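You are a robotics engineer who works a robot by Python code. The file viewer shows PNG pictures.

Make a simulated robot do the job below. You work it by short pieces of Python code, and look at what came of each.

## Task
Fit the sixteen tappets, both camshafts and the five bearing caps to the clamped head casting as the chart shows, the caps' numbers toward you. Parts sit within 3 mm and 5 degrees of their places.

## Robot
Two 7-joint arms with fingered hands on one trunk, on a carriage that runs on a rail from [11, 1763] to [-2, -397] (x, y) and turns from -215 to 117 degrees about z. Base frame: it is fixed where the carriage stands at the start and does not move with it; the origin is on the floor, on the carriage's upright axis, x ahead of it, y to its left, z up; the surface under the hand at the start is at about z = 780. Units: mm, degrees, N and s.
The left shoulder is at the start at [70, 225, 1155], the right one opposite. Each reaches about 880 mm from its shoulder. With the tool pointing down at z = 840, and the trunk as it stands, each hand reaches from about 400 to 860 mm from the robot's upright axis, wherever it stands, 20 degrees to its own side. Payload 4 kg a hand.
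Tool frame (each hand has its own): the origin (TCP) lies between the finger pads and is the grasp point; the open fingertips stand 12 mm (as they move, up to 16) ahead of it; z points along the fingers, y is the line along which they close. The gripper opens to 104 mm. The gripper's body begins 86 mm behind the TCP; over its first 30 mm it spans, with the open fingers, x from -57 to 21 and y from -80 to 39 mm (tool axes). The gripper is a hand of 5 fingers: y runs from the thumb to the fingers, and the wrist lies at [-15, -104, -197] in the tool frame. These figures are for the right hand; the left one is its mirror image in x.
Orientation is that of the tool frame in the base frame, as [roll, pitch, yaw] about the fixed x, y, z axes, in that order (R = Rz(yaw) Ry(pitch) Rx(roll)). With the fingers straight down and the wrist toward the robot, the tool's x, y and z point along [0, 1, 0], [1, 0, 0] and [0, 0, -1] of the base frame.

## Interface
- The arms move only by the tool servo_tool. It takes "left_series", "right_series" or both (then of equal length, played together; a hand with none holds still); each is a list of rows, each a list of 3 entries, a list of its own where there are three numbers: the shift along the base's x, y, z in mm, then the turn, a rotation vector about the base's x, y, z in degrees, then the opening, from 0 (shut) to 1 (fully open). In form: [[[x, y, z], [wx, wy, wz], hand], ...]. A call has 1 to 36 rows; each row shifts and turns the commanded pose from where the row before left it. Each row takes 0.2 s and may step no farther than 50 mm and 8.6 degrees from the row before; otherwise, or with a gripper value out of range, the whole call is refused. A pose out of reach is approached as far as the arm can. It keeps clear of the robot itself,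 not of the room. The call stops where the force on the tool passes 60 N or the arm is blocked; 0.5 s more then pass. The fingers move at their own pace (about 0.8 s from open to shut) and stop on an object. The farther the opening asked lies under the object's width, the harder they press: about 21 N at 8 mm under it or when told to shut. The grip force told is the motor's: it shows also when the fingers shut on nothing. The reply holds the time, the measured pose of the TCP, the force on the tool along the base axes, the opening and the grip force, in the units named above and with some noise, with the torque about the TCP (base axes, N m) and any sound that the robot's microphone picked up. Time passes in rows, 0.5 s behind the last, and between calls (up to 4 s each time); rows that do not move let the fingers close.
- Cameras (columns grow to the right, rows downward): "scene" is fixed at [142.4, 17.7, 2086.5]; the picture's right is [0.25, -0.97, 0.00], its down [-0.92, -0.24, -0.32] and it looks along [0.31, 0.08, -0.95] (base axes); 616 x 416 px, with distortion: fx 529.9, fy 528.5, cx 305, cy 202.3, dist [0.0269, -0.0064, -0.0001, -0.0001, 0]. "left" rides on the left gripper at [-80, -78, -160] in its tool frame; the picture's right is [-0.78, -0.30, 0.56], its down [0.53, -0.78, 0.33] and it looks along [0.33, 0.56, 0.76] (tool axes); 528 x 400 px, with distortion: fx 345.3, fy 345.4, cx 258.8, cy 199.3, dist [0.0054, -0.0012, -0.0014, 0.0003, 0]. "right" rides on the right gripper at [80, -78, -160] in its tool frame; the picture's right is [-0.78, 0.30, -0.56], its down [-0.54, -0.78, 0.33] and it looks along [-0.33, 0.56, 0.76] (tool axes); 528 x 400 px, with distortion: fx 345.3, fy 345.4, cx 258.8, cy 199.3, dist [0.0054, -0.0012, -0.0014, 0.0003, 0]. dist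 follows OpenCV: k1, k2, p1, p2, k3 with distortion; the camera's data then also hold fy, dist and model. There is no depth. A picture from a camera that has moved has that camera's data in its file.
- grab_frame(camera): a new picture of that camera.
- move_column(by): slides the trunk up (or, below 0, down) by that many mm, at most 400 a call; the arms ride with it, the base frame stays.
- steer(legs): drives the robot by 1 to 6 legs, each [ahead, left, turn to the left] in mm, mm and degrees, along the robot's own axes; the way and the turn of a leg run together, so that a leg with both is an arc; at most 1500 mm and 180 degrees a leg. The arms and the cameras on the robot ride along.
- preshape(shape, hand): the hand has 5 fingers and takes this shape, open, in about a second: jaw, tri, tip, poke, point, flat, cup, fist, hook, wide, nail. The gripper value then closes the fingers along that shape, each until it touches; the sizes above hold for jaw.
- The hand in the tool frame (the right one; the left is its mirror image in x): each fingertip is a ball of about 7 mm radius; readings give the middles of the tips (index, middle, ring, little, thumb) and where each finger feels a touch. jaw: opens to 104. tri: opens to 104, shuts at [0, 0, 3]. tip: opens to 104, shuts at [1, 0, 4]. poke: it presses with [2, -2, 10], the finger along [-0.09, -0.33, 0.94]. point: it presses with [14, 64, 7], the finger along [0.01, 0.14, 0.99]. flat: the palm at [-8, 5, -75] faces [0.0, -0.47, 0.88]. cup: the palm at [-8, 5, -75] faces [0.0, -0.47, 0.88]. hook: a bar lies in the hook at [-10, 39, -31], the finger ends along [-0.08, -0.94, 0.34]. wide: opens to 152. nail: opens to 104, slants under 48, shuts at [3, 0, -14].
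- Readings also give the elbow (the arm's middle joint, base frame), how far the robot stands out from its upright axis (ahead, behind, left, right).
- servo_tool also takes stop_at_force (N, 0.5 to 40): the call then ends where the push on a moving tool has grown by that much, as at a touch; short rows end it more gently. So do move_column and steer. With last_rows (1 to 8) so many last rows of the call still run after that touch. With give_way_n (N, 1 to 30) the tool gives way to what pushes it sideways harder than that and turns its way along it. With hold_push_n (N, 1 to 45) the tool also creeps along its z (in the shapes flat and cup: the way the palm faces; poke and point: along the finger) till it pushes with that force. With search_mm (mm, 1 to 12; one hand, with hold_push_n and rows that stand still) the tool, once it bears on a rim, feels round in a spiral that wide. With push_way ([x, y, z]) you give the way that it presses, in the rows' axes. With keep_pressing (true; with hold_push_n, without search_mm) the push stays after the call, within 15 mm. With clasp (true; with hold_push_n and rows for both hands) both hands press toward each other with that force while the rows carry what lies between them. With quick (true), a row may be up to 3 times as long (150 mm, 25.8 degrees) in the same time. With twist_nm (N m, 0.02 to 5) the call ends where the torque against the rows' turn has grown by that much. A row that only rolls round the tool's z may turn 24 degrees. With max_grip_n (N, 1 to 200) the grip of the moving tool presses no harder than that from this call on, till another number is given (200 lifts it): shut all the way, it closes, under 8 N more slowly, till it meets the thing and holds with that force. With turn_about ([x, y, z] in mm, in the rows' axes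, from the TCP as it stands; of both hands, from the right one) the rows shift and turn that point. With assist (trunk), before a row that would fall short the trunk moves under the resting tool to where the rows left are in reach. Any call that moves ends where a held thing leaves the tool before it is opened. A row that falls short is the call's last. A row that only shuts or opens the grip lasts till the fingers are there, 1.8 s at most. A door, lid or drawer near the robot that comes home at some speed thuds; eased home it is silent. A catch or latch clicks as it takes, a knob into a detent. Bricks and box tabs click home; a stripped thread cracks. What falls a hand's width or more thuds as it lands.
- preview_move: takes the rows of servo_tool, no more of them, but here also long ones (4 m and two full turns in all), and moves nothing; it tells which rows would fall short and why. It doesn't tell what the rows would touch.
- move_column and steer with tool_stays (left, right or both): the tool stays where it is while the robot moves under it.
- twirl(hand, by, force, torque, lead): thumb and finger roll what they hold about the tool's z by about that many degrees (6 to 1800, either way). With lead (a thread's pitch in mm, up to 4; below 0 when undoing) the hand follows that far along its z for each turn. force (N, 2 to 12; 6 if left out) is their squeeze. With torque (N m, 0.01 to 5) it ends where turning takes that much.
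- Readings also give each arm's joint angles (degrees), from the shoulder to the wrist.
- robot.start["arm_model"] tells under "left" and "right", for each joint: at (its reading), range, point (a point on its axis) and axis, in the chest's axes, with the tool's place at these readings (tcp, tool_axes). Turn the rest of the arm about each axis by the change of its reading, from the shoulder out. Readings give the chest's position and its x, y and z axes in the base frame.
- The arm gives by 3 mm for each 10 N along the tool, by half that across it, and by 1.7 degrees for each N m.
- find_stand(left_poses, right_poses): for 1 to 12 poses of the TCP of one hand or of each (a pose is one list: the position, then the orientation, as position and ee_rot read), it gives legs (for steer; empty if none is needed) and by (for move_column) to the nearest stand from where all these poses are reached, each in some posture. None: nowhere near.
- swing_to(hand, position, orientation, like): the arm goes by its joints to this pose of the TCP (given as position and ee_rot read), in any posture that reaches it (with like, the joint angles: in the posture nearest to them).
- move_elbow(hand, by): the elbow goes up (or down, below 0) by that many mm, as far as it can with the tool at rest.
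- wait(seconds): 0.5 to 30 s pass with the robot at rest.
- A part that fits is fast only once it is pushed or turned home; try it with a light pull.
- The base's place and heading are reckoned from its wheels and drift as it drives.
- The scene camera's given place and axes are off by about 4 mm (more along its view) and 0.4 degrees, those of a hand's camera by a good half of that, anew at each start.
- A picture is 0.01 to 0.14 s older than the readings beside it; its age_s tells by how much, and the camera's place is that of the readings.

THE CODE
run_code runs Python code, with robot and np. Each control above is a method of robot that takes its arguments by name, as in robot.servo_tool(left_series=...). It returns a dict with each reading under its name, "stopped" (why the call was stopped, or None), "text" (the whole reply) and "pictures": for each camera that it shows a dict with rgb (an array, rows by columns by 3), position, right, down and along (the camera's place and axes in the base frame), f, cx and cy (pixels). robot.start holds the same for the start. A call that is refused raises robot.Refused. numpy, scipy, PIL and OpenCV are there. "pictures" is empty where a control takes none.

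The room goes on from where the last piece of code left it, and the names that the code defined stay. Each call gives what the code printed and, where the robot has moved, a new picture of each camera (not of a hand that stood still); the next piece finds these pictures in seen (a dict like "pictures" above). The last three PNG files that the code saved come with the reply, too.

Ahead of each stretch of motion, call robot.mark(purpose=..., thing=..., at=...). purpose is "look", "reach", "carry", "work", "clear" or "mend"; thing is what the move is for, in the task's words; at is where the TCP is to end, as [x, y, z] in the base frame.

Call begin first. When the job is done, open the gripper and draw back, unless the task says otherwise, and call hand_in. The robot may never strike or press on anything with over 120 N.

Request:
begin()

```text
The code runs in /workdir/runs/start0.
time: 0.0
left_position: [460.9, 170.0, 1197.6]
left_ee_rot: [180.0, 0.0, 89.9]
left_contact_force: [0.3, 0.2, -0.9]
left_ft_torque: [0.0, -0.01, -0.04]
left_grip_width: 103.5
left_grasp_force: 0.2
left_shape: jaw
left_fingertips: [[-6.9, 58.0, 2.9], [10.3, 58.7, 4.7], [28.6, 60.3, 0.0], [43.1, 57.2, -18.9], [-0.9, -58.6, 1.9]]
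left_joint angles: [104.6, 45.3, -59.1, 117.7, 82.5, -109.8, 66.8]
left_elbow: [309.4, 456.0, 1226.4]
right_position: [573.2, -297.1, 1104.5]
right_ee_rot: [180.0, 0.0, 90.0]
right_contact_force: [-0.5, 0.1, -0.2]
right_ft_torque: [0.01, -0.01, -0.01]
right_grip_width: 103.6
right_grasp_force: 0.1
right_shape: jaw
right_fingertips: [[5.7, 57.7, 2.8], [-10.9, 59.0, 3.9], [-27.6, 58.9, -0.3], [-43.2, 56.8, -19.2], [0.2, -59.0, 2.5]]
right_joint angles: [77.1, 54.9, -46.3, 105.2, -115.3, 96.2, -141.8]
right_elbow: [271.4, -495.4, 1124.5]
trunk travel left (down, up): [-650.0, 290.0]
robot x, y, heading: [1.1, 0.4, -0.3]
stands out: [649.0, 228.0, 1984.0, 618.0]
chest position: [0.3, -0.8, 1155.4]
chest axes: [[1.0, 0.0, 0.0], [0.0, 1.0, 0.0], [0.0, 0.0, 1.0]]
at 0 s; pictures: scene, right, left
```

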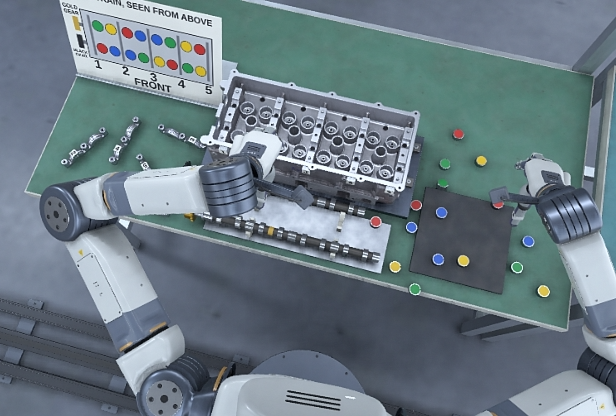

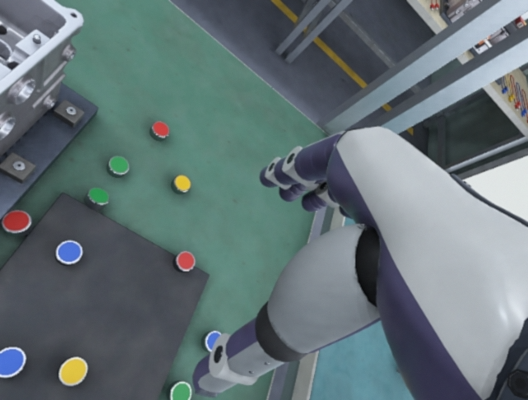

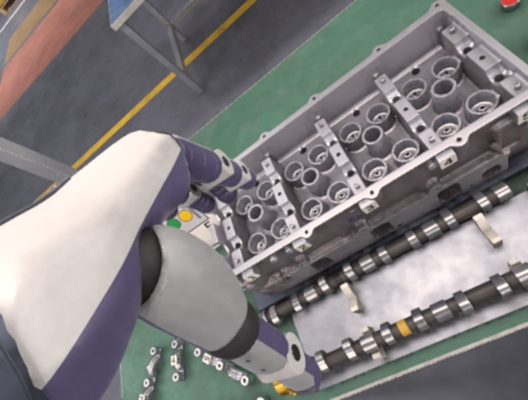

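```python
import cv2, json
from PIL import Image
print(robot.start.keys())
for k,v in robot.start.items():
    if k not in('pictures','text'): print(k,v)
P=robot.start['pictures']
for c in P:
    print(c,{k:v for k,v in P[c].items() if k!='rgb'})
def up(img,box=None,s=3,name='a.png'):
    im=Image.fromarray(img)
    if box: im=im.crop(box)
    im=im.resize((int(im.width*s),int(im.height*s)),Image.BICUBIC); im.save(name)
up(P['scene']['rgb'],None,3,'s0.png')
up(P['left']['rgb'],None,3,'l0.png')
up(P['right']['rgb'],None,3,'r0.png')
```

```text
dict_keys(['stopped', 'text', 'time', 'left_position', 'left_ee_rot', 'left_contact_force', 'left_ft_torque', 'left_grip_width', 'left_grasp_force', 'left_shape', 'left_fingertips', 'left_joint angles', 'left_elbow', 'right_position', 'right_ee_rot', 'right_contact_force', 'right_ft_torque', 'right_grip_width', 'right_grasp_force', 'right_shape', 'right_fingertips', 'right_joint angles', 'right_elbow', 'trunk travel left (down, up)', 'robot x, y, heading', 'stands out', 'chest position', 'chest axes', 'pictures', 'arm_model'])
stopped None
time 0.0
left_position [460.9, 170.0, 1197.6]
left_ee_rot [180.0, 0.0, 89.9]
left_contact_force [0.3, 0.2, -0.9]
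left_ft_torque [0.0, -0.01, -0.04]
left_grip_width 103.5
left_grasp_force 0.2
left_shape jaw
left_fingertips [[-6.9, 58.0, 2.9], [10.3, 58.7, 4.7], [28.6, 60.3, 0.0], [43.1, 57.2, -18.9], [-0.9, -58.6, 1.9]]
left_joint angles [104.6, 45.3, -59.1, 117.7, 82.5, -109.8, 66.8]
left_elbow [309.4, 456.0, 1226.4]
right_position [573.2, -297.1, 1104.5]
right_ee_rot [180.0, 0.0, 90.0]
right_contact_force [-0.5, 0.1, -0.2]
right_ft_torque [0.01, -0.01, -0.01]
right_grip_width 103.6
right_grasp_force 0.1
right_shape jaw
right_fingertips [[5.7, 57.7, 2.8], [-10.9, 59.0, 3.9], [-27.6, 58.9, -0.3], [-43.2, 56.8, -19.2], [0.2, -59.0, 2.5]]
right_joint angles [77.1, 54.9, -46.3, 105.2, -115.3, 96.2, -141.8]
right_elbow [271.4, -495.4, 1124.5]
trunk travel left (down, up) [-650.0, 290.0]
robot x, y, heading [1.1, 0.4, -0.3]
stands out [649.0, 228.0, 1984.0, 618.0]
chest position [0.3, -0.8, 1155.4]
chest axes [[1.0, 0.0, 0.0], [0.0, 1.0, 0.0], [0.0, 0.0, 1.0]]
arm_model {'left': {'at': [104.61, 45.34, -59.09, 117.73, 82.48, -109.8, 66.78], 'range': [[-66.0, 170.0], [-23.0, 147.0], [-147.0, 147.0], [2.0, 144.0], [-164.0, 164.0], [-115.0, 115.0], [-172.0, 172.0]], 'point': [[70.0, 155.0, 0.0], [70.0, 225.0, 0.0], [139.4, 297.5, 18.1], [310.5, 454.7, 73.3], [336.2, 373.2, 133.1], [356.1, 185.0, 240.5], [389.1, 185.0, 196.6]], 'axis': [[0.0, -1.0, 0.0], [-0.2523, 0.0, 0.9676], [-0.6802, -0.7112, -0.1774], [0.57, -0.3611, -0.738], [-0.0914, 0.8647, -0.4938], [-0.7349, -0.3932, -0.5525], [-0.6013, 0.0011, 0.7991]], 'slides': [False, False, False, False, False, False, False], 'tcp': [460.3, 169.8, 43.2], 'tool_axes': [[0.0016, 1.0, -0.0001], [1.0, -0.0016, -0.0007], [-0.0007, -0.0001, -1.0]]}, 'right': {'at': [77.14, 54.93, -46.27, 105.18, -115.34, 96.24, -141.8], 'range': [[-66.0, 170.0], [-23.0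, 147.0], [-147.0, 147.0], [2.0, 144.0], [-164.0, 164.0], [-115.0, 115.0], [-172.0, 172.0]], 'point': [[70.0, -155.0, 0.0], [70.0, -225.0, 0.0], [127.1, -308.5, -13.0], [275.0, -495.0, -32.6], [346.8, -445.6, 24.8], [468.3, -311.8, 145.9], [501.4, -311.8, 102.0]], 'axis': [[0.0, -1.0, 0.0], [-0.2225, 0.0, -0.9749], [0.5602, -0.8184, -0.1279], [-0.3908, -0.3972, 0.8304], [0.5583, 0.615, 0.5569], [-0.4942, 0.7856, -0.3722], [0.6019, 0.0002, -0.7986]], 'slides': [False, False, False, False, False, False, False], 'tcp': [572.8, -296.8, -51.3], 'tool_axes': [[-0.0004, 1.0, -0.0001], [1.0, 0.0004, 0.0001], [0.0001, -0.0001, -1.0]]}}
scene {'position': array([ 142.4,   17.7, 2086.5]), 'right': array([ 0.2535, -0.9673,  0.    ]), 'down': array([-0.9179, -0.2405, -0.3155]), 'along': array([ 0.3052,  0.08  , -0.9489]), 'f': 529.9, 'cx': 305.0, 'cy': 202.3, 'fy': 528.5, 'dist': array([ 0.0269, -0.0064, -0.0001, -0.0001,  0.    ]), 'model': 'radial', 'age_s': 0.125}
right {'position': array([ 495.4, -217.5, 1264.4]), 'right': array([ 0.2962, -0.7764,  0.5564]), 'down': array([-0.7776, -0.5342, -0.3314]), 'along': array([ 0.5545, -0.3345, -0.762 ]), 'f': 345.3, 'cx': 258.8, 'cy': 199.3, 'fy': 345.4, 'dist': array([ 0.0054, -0.0012, -0.0014,  0.0003,  0.    ]), 'model': 'radial', 'age_s': 0.128}
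left {'position': array([ 383.5,   90.4, 1357.3]), 'right': array([-0.2968, -0.7765, -0.5558]), 'down': array([-0.7767,  0.5349, -0.3325]), 'along': array([ 0.5554,  0.3331, -0.7619]), 'f': 345.3, 'cx': 258.8, 'cy': 199.3, 'fy': 345.4, 'dist': array([ 0.0054, -0.0012, -0.0014,  0.0003,  0.    ]), 'model': 'radial', 'age_s': 0.108}
at 0 s; pictures: s0.png, l0.png, r0.png
```

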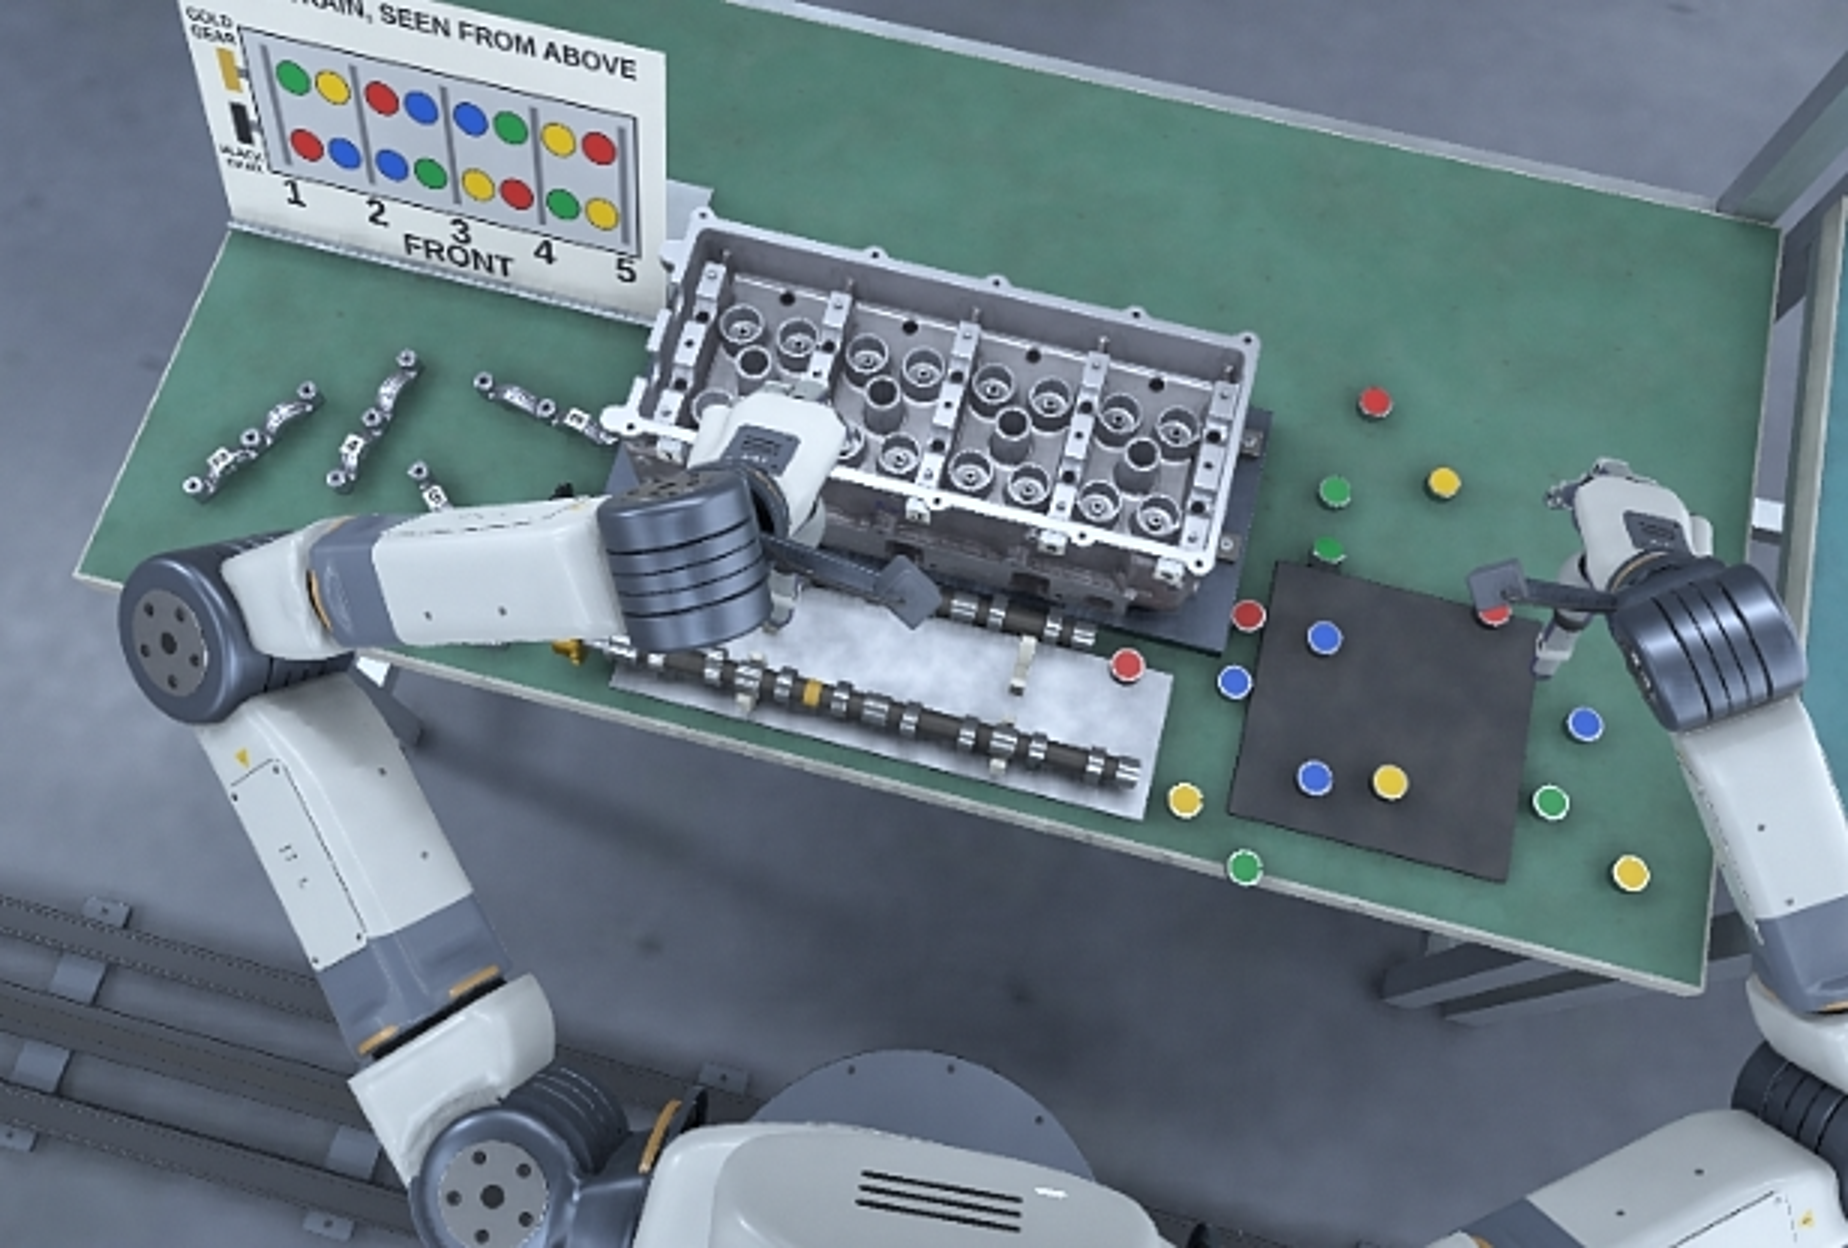

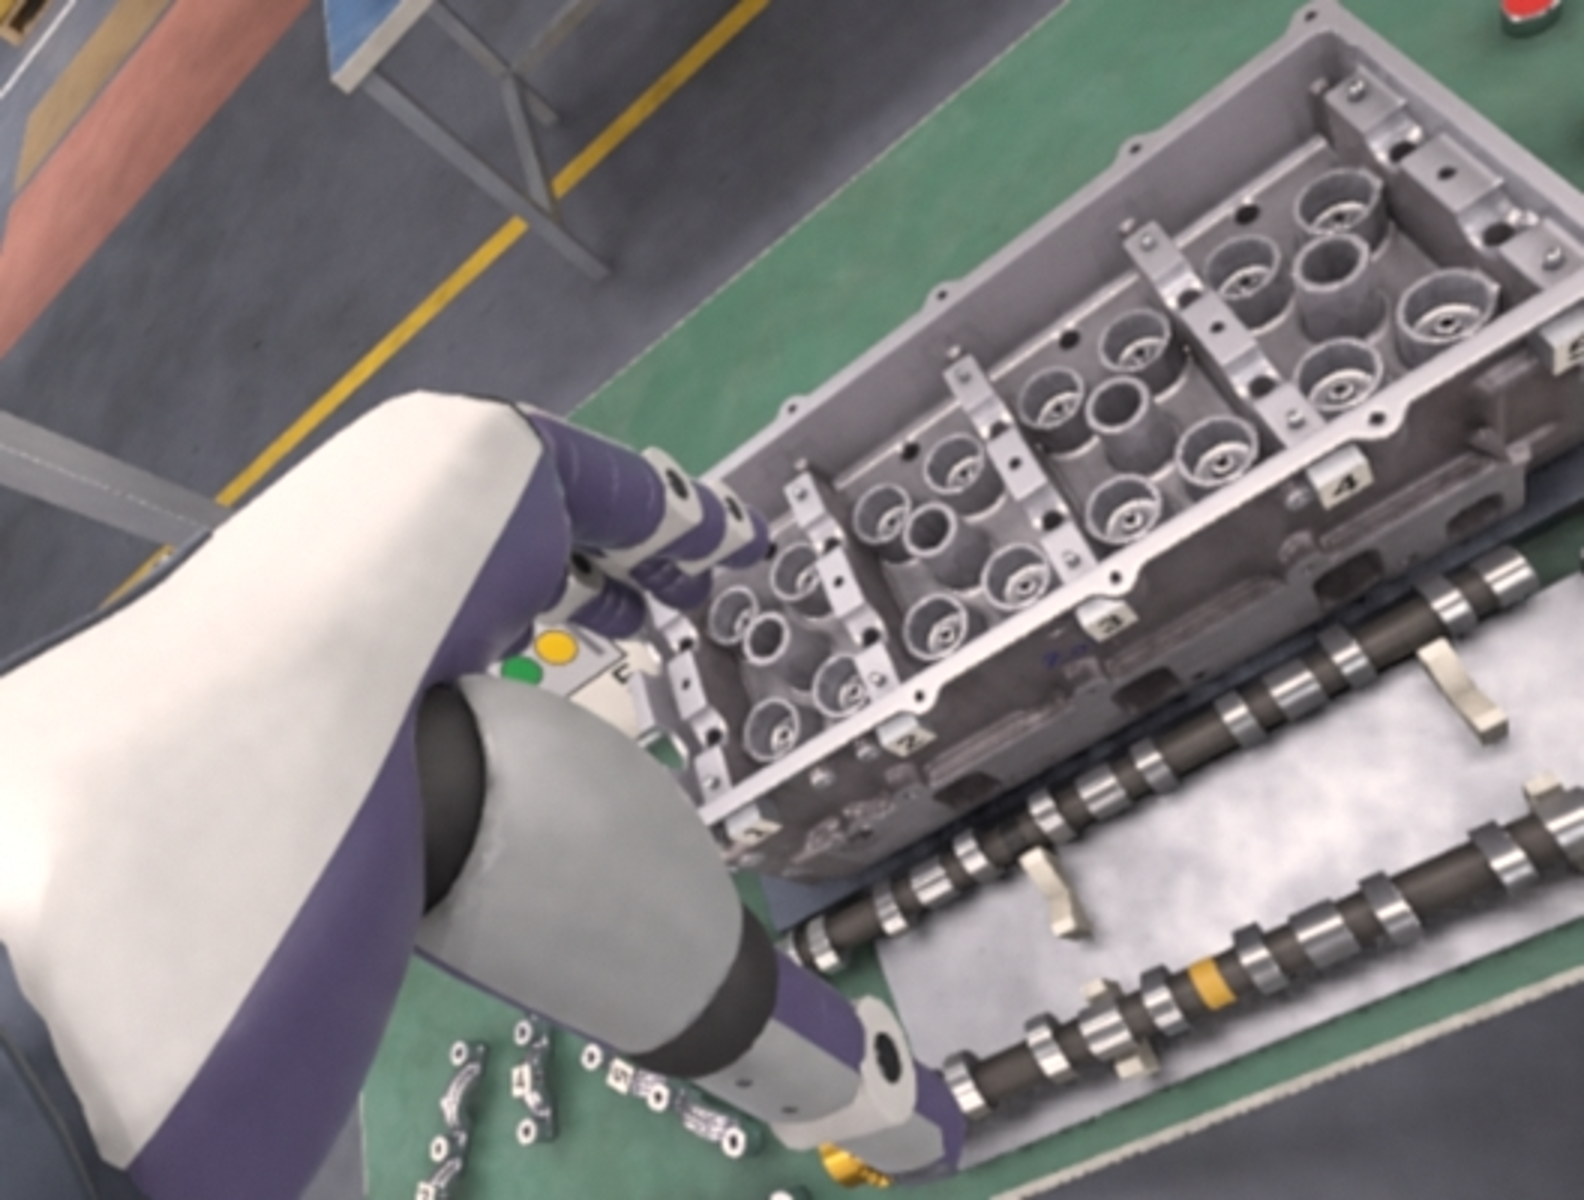

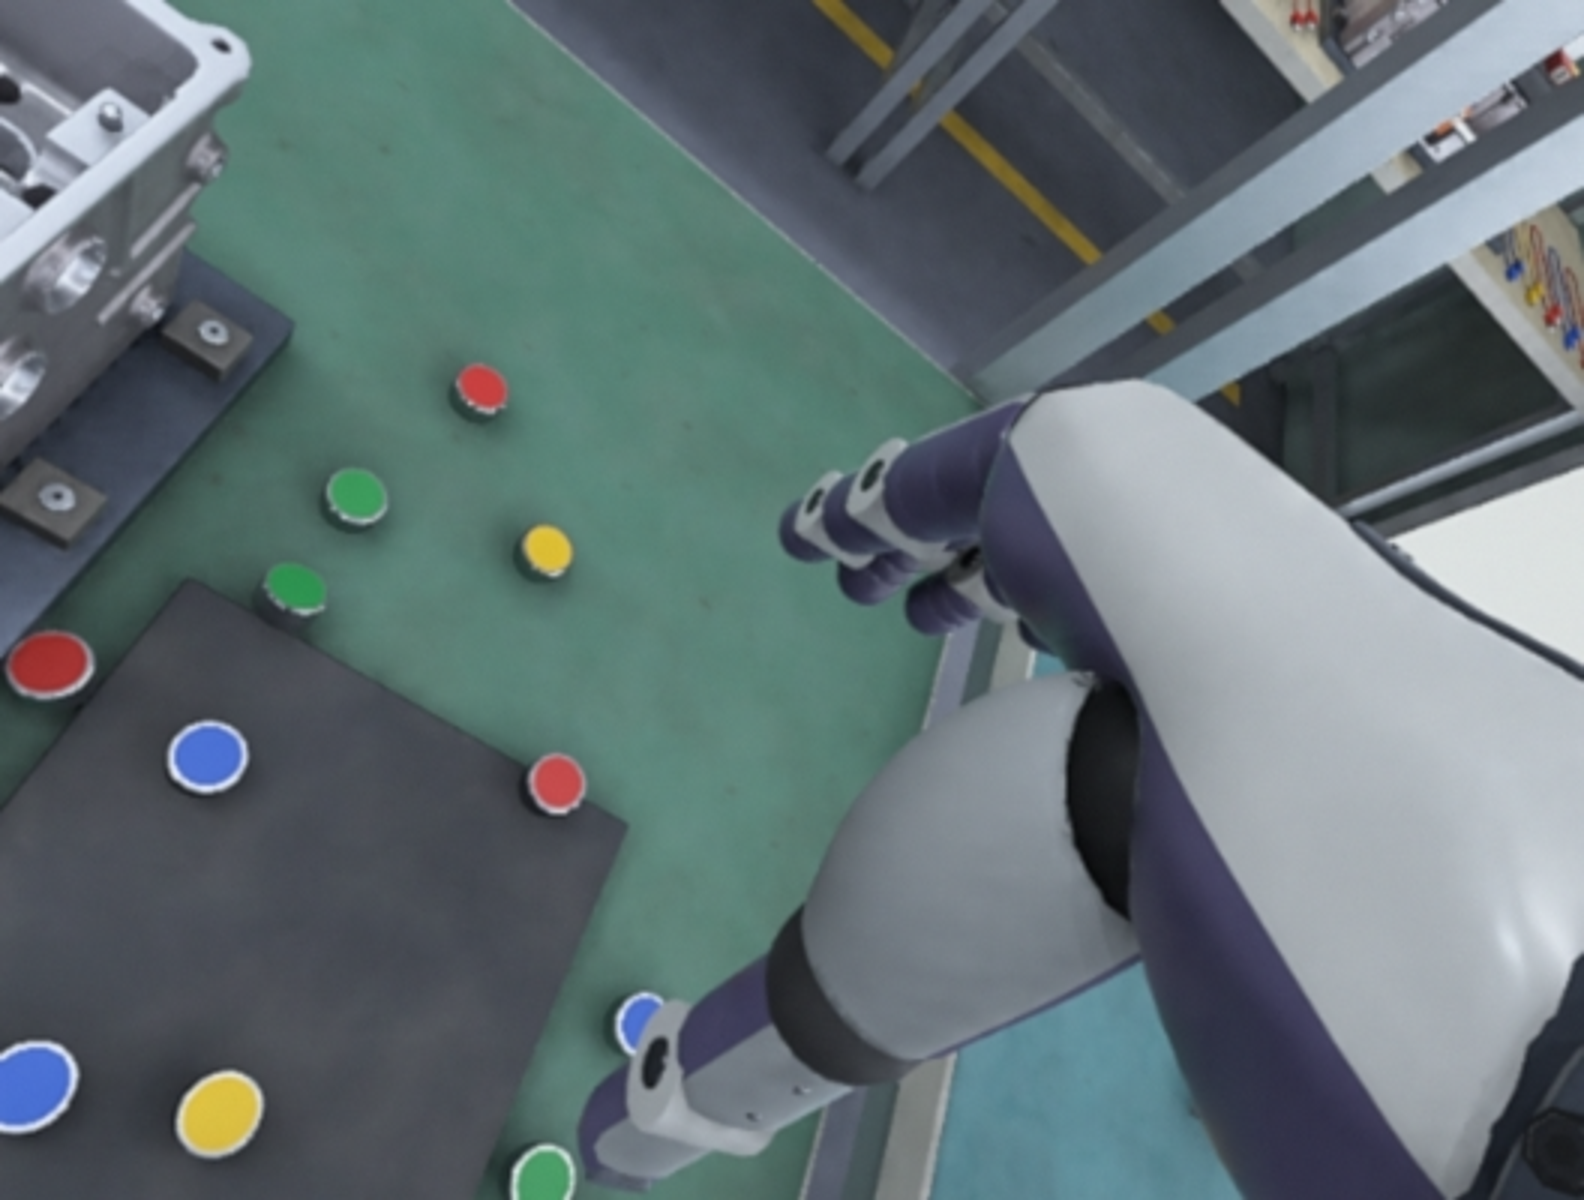

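```python
from scipy.spatial.transform import Rotation as Rot
from scipy.optimize import least_squares
def grab(c,n=6):
    fs=[]
    for i in range(n):
        r=robot.grab_frame(camera=c)
        p=r['pictures'][c] if 'pictures' in r else r
        fs.append(p)
    q=dict(fs[-1]); q['rgb']=np.mean([f['rgb'].astype(float) for f in fs],0).round().astype(np.uint8)
    for k in('position','right','down','along'): q[k]=np.mean([np.array(f[k]) for f in fs],0)
    return q
r=robot.grab_frame(camera='scene'); print(r.keys())
S0=grab('scene',10); L0=grab('left',8); R0=grab('right',8)
def Kof(p): return np.array([[p['f'],0,p['cx']],[0,p['fy'],p['cy']],[0,0,1]])
def Rc(p):
    M=np.array([p['right'],p['down'],p['along']],float); u,s,vt=np.linalg.svd(M); return u@vt
def proj(p,X):
    X=np.atleast_2d(np.array(X,float)); Y=(X-p['position'])@Rc(p).T
    uv,_=cv2.projectPoints(Y,np.zeros(3),np.zeros(3),Kof(p),np.array(p['dist'],float)); return uv.reshape(-1,2)
def ray(p,uv):
    n=cv2.undistortPoints(np.array(uv,float).reshape(-1,1,2),Kof(p),np.array(p['dist'],float)).reshape(-1,2)
    d=np.c_[n,np.ones(len(n))]@Rc(p); return d/np.linalg.norm(d,axis=1)[:,None]
def onz(p,uv,z):
    d=ray(p,uv); t=(z-p['position'][2])/d[:,2]; return np.array(p['position'])+d*t[:,None]
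def tri(obs):
    A=np.zeros((3,3));b=np.zeros(3)
    for p,uv in obs:
        d=ray(p,uv)[0]; M=np.eye(3)-np.outer(d,d); A+=M; b+=M@p['position']
    X=np.linalg.solve(A,b)
    return X,[ (proj(p,X)[0]-uv).round(1) for p,uv in obs]
def crop(p,box,s,name,pts=None,grid=10):
    img=p['rgb'] if isinstance(p,dict) else p
    x0,y0,x1,y1=box
    im=cv2.resize(np.ascontiguousarray(img[y0:y1,x0:x1]),None,fx=s,fy=s,interpolation=cv2.INTER_CUBIC)
    if grid:
        for x in range((x0//grid+1)*grid,x1,grid):
            X=int((x-x0+.5)*s); cv2.line(im,(X,0),(X,8),(255,255,0),1); cv2.putText(im,str(x),(X-12,20),0,0.4,(255,255,0),1)
        for y in range((y0//grid+1)*grid,y1,grid):
            Y=int((y-y0+.5)*s); cv2.line(im,(0,Y),(8,Y),(255,255,0),1); cv2.putText(im,str(y),(10,Y+4),0,0.4,(255,255,0),1)
    if pts is not None:
        for u,v in pts:
            cv2.circle(im,(int((u-x0+.5)*s),int((v-y0+.5)*s)),2,(255,0,255),-1)
    Image.fromarray(im).save(name)
crop(S0,(190,55,440,285),6,'a.png')
crop(S0,(20,0,240,200),6,'b.png')
crop(S0,(350,110,580,310),6,'c.png')
```

```text
dict_keys(['stopped', 'text', 'taken', 'pictures'])
at 0 s; pictures: a.png, b.png, c.png
```

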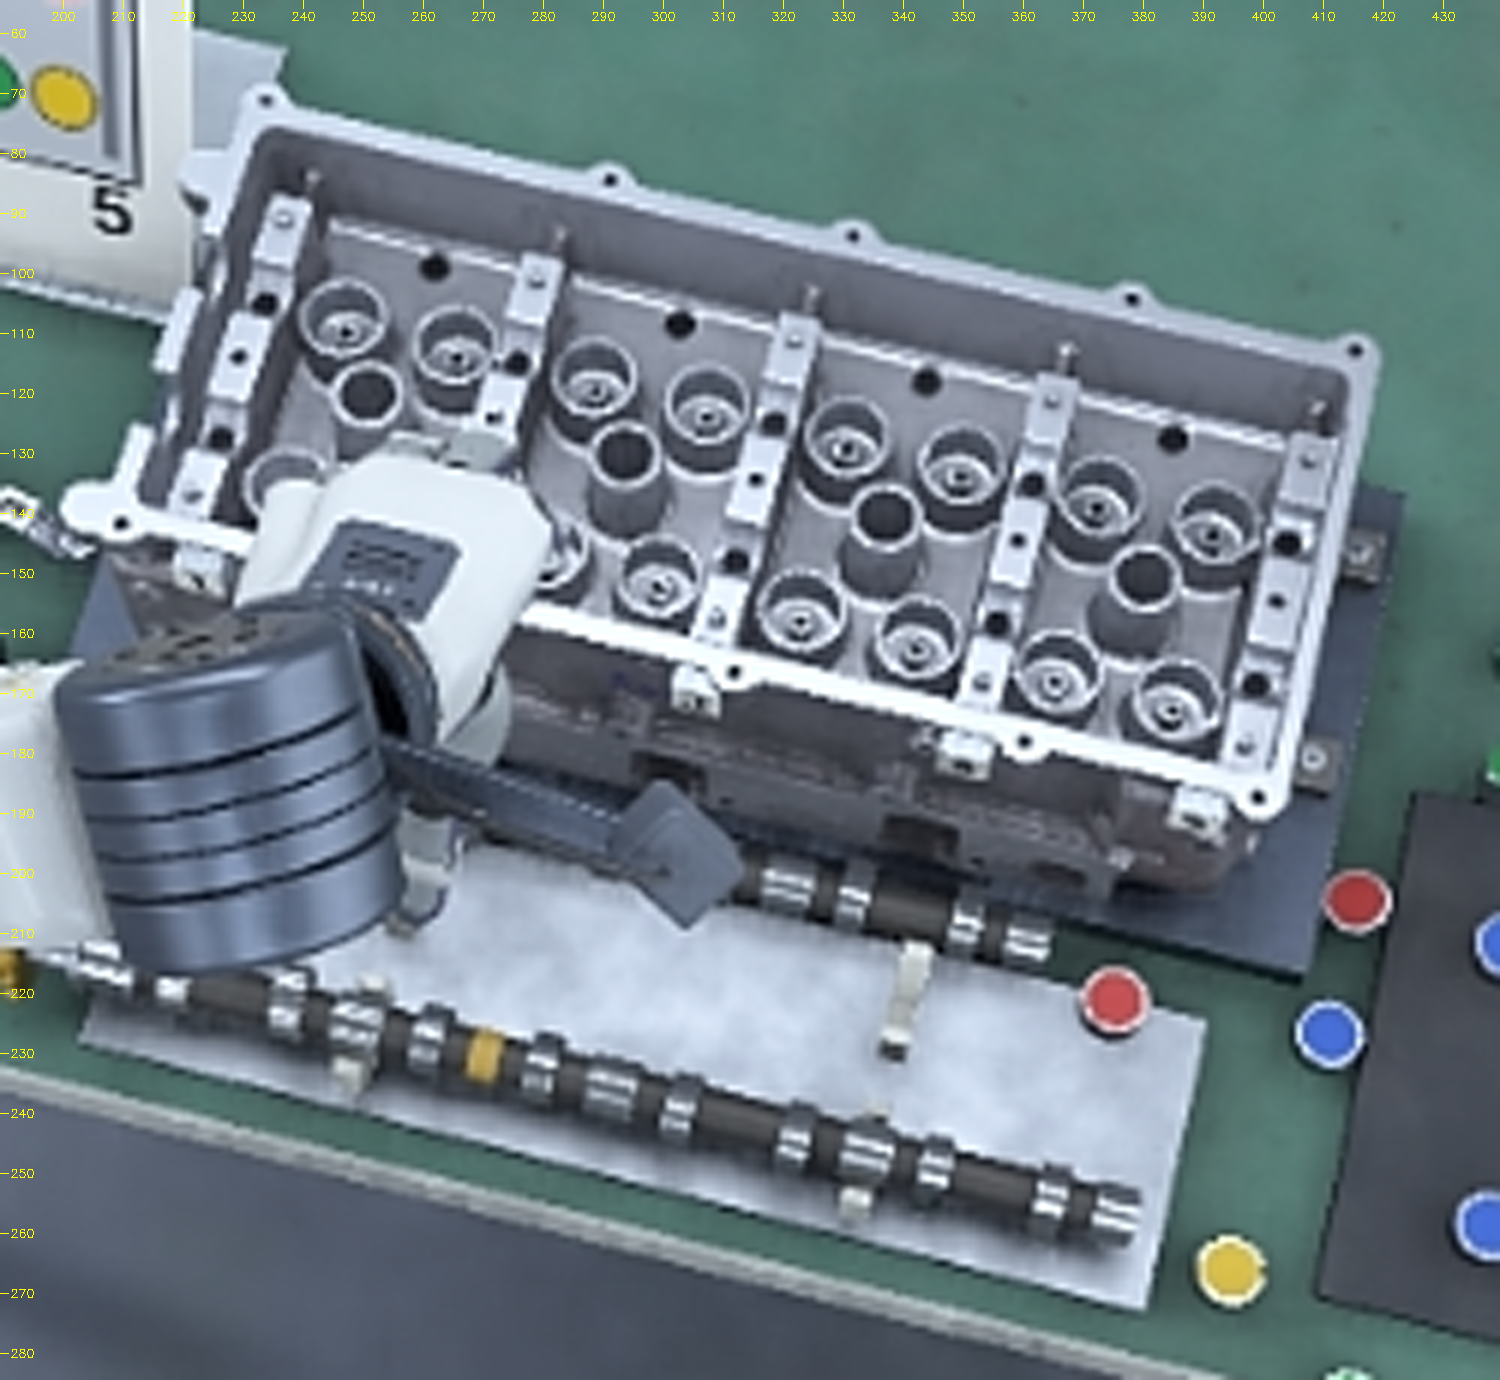

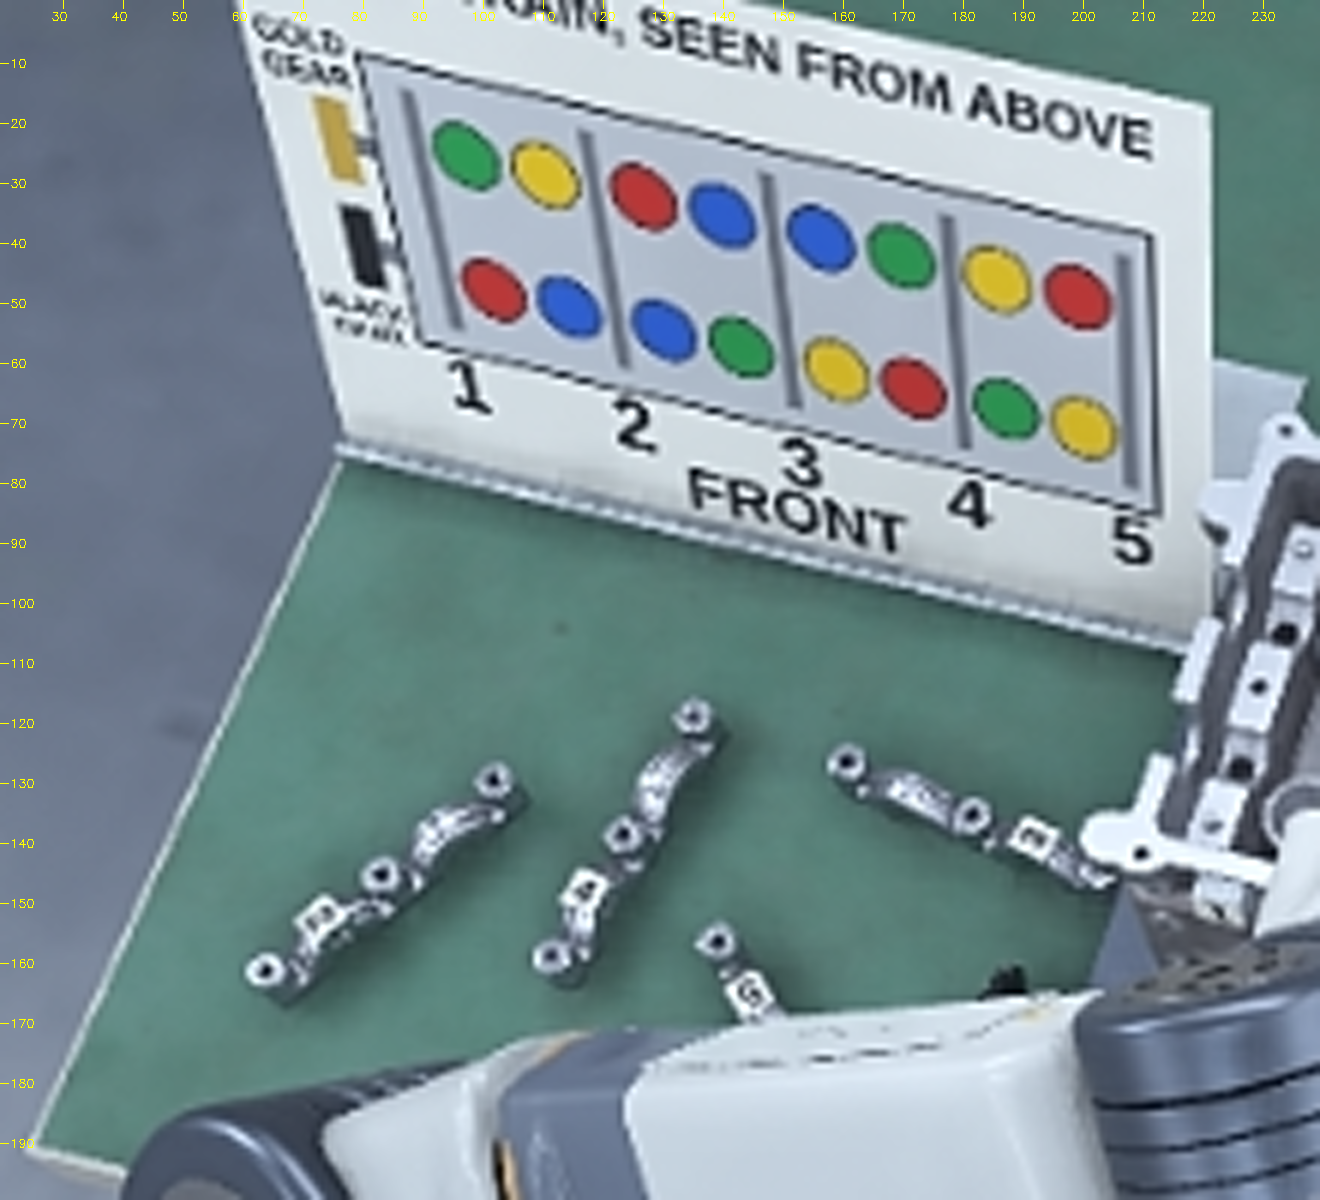

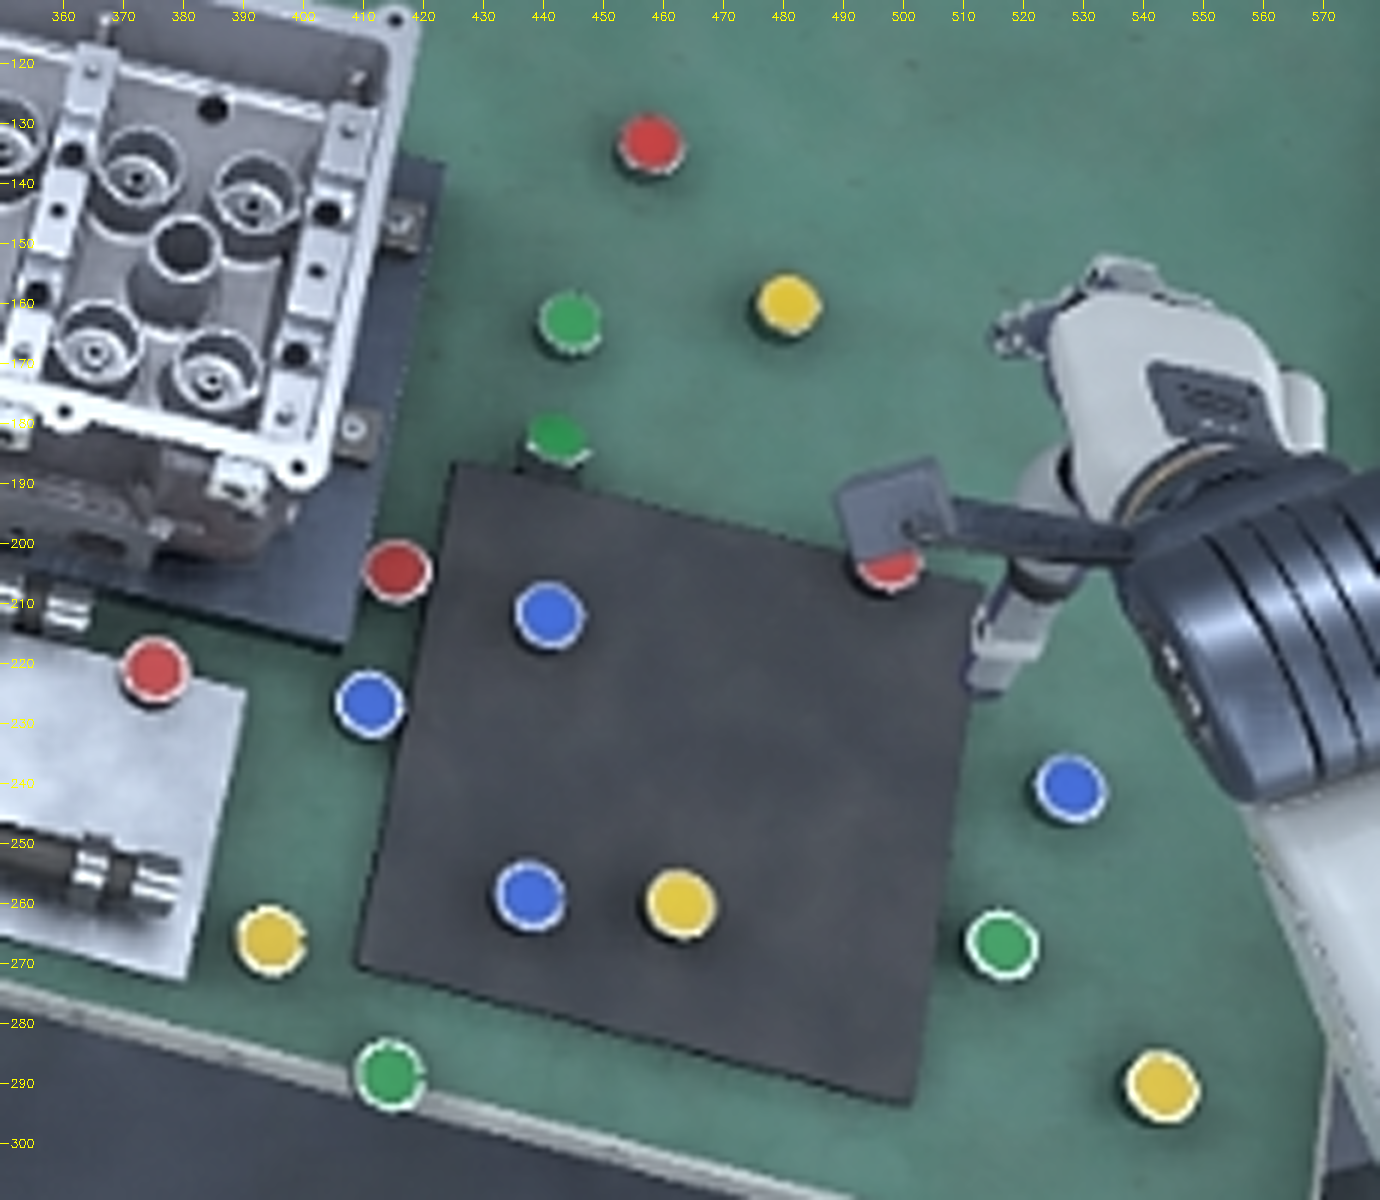

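```python
crop(L0,(320,0,528,200),7,'a.png')
crop(L0,(190,100,400,300),7,'b.png')
crop(R0,(0,0,230,400),4,'c.png')
```

```text
at 0 s; pictures: a.png, b.png, c.png
```

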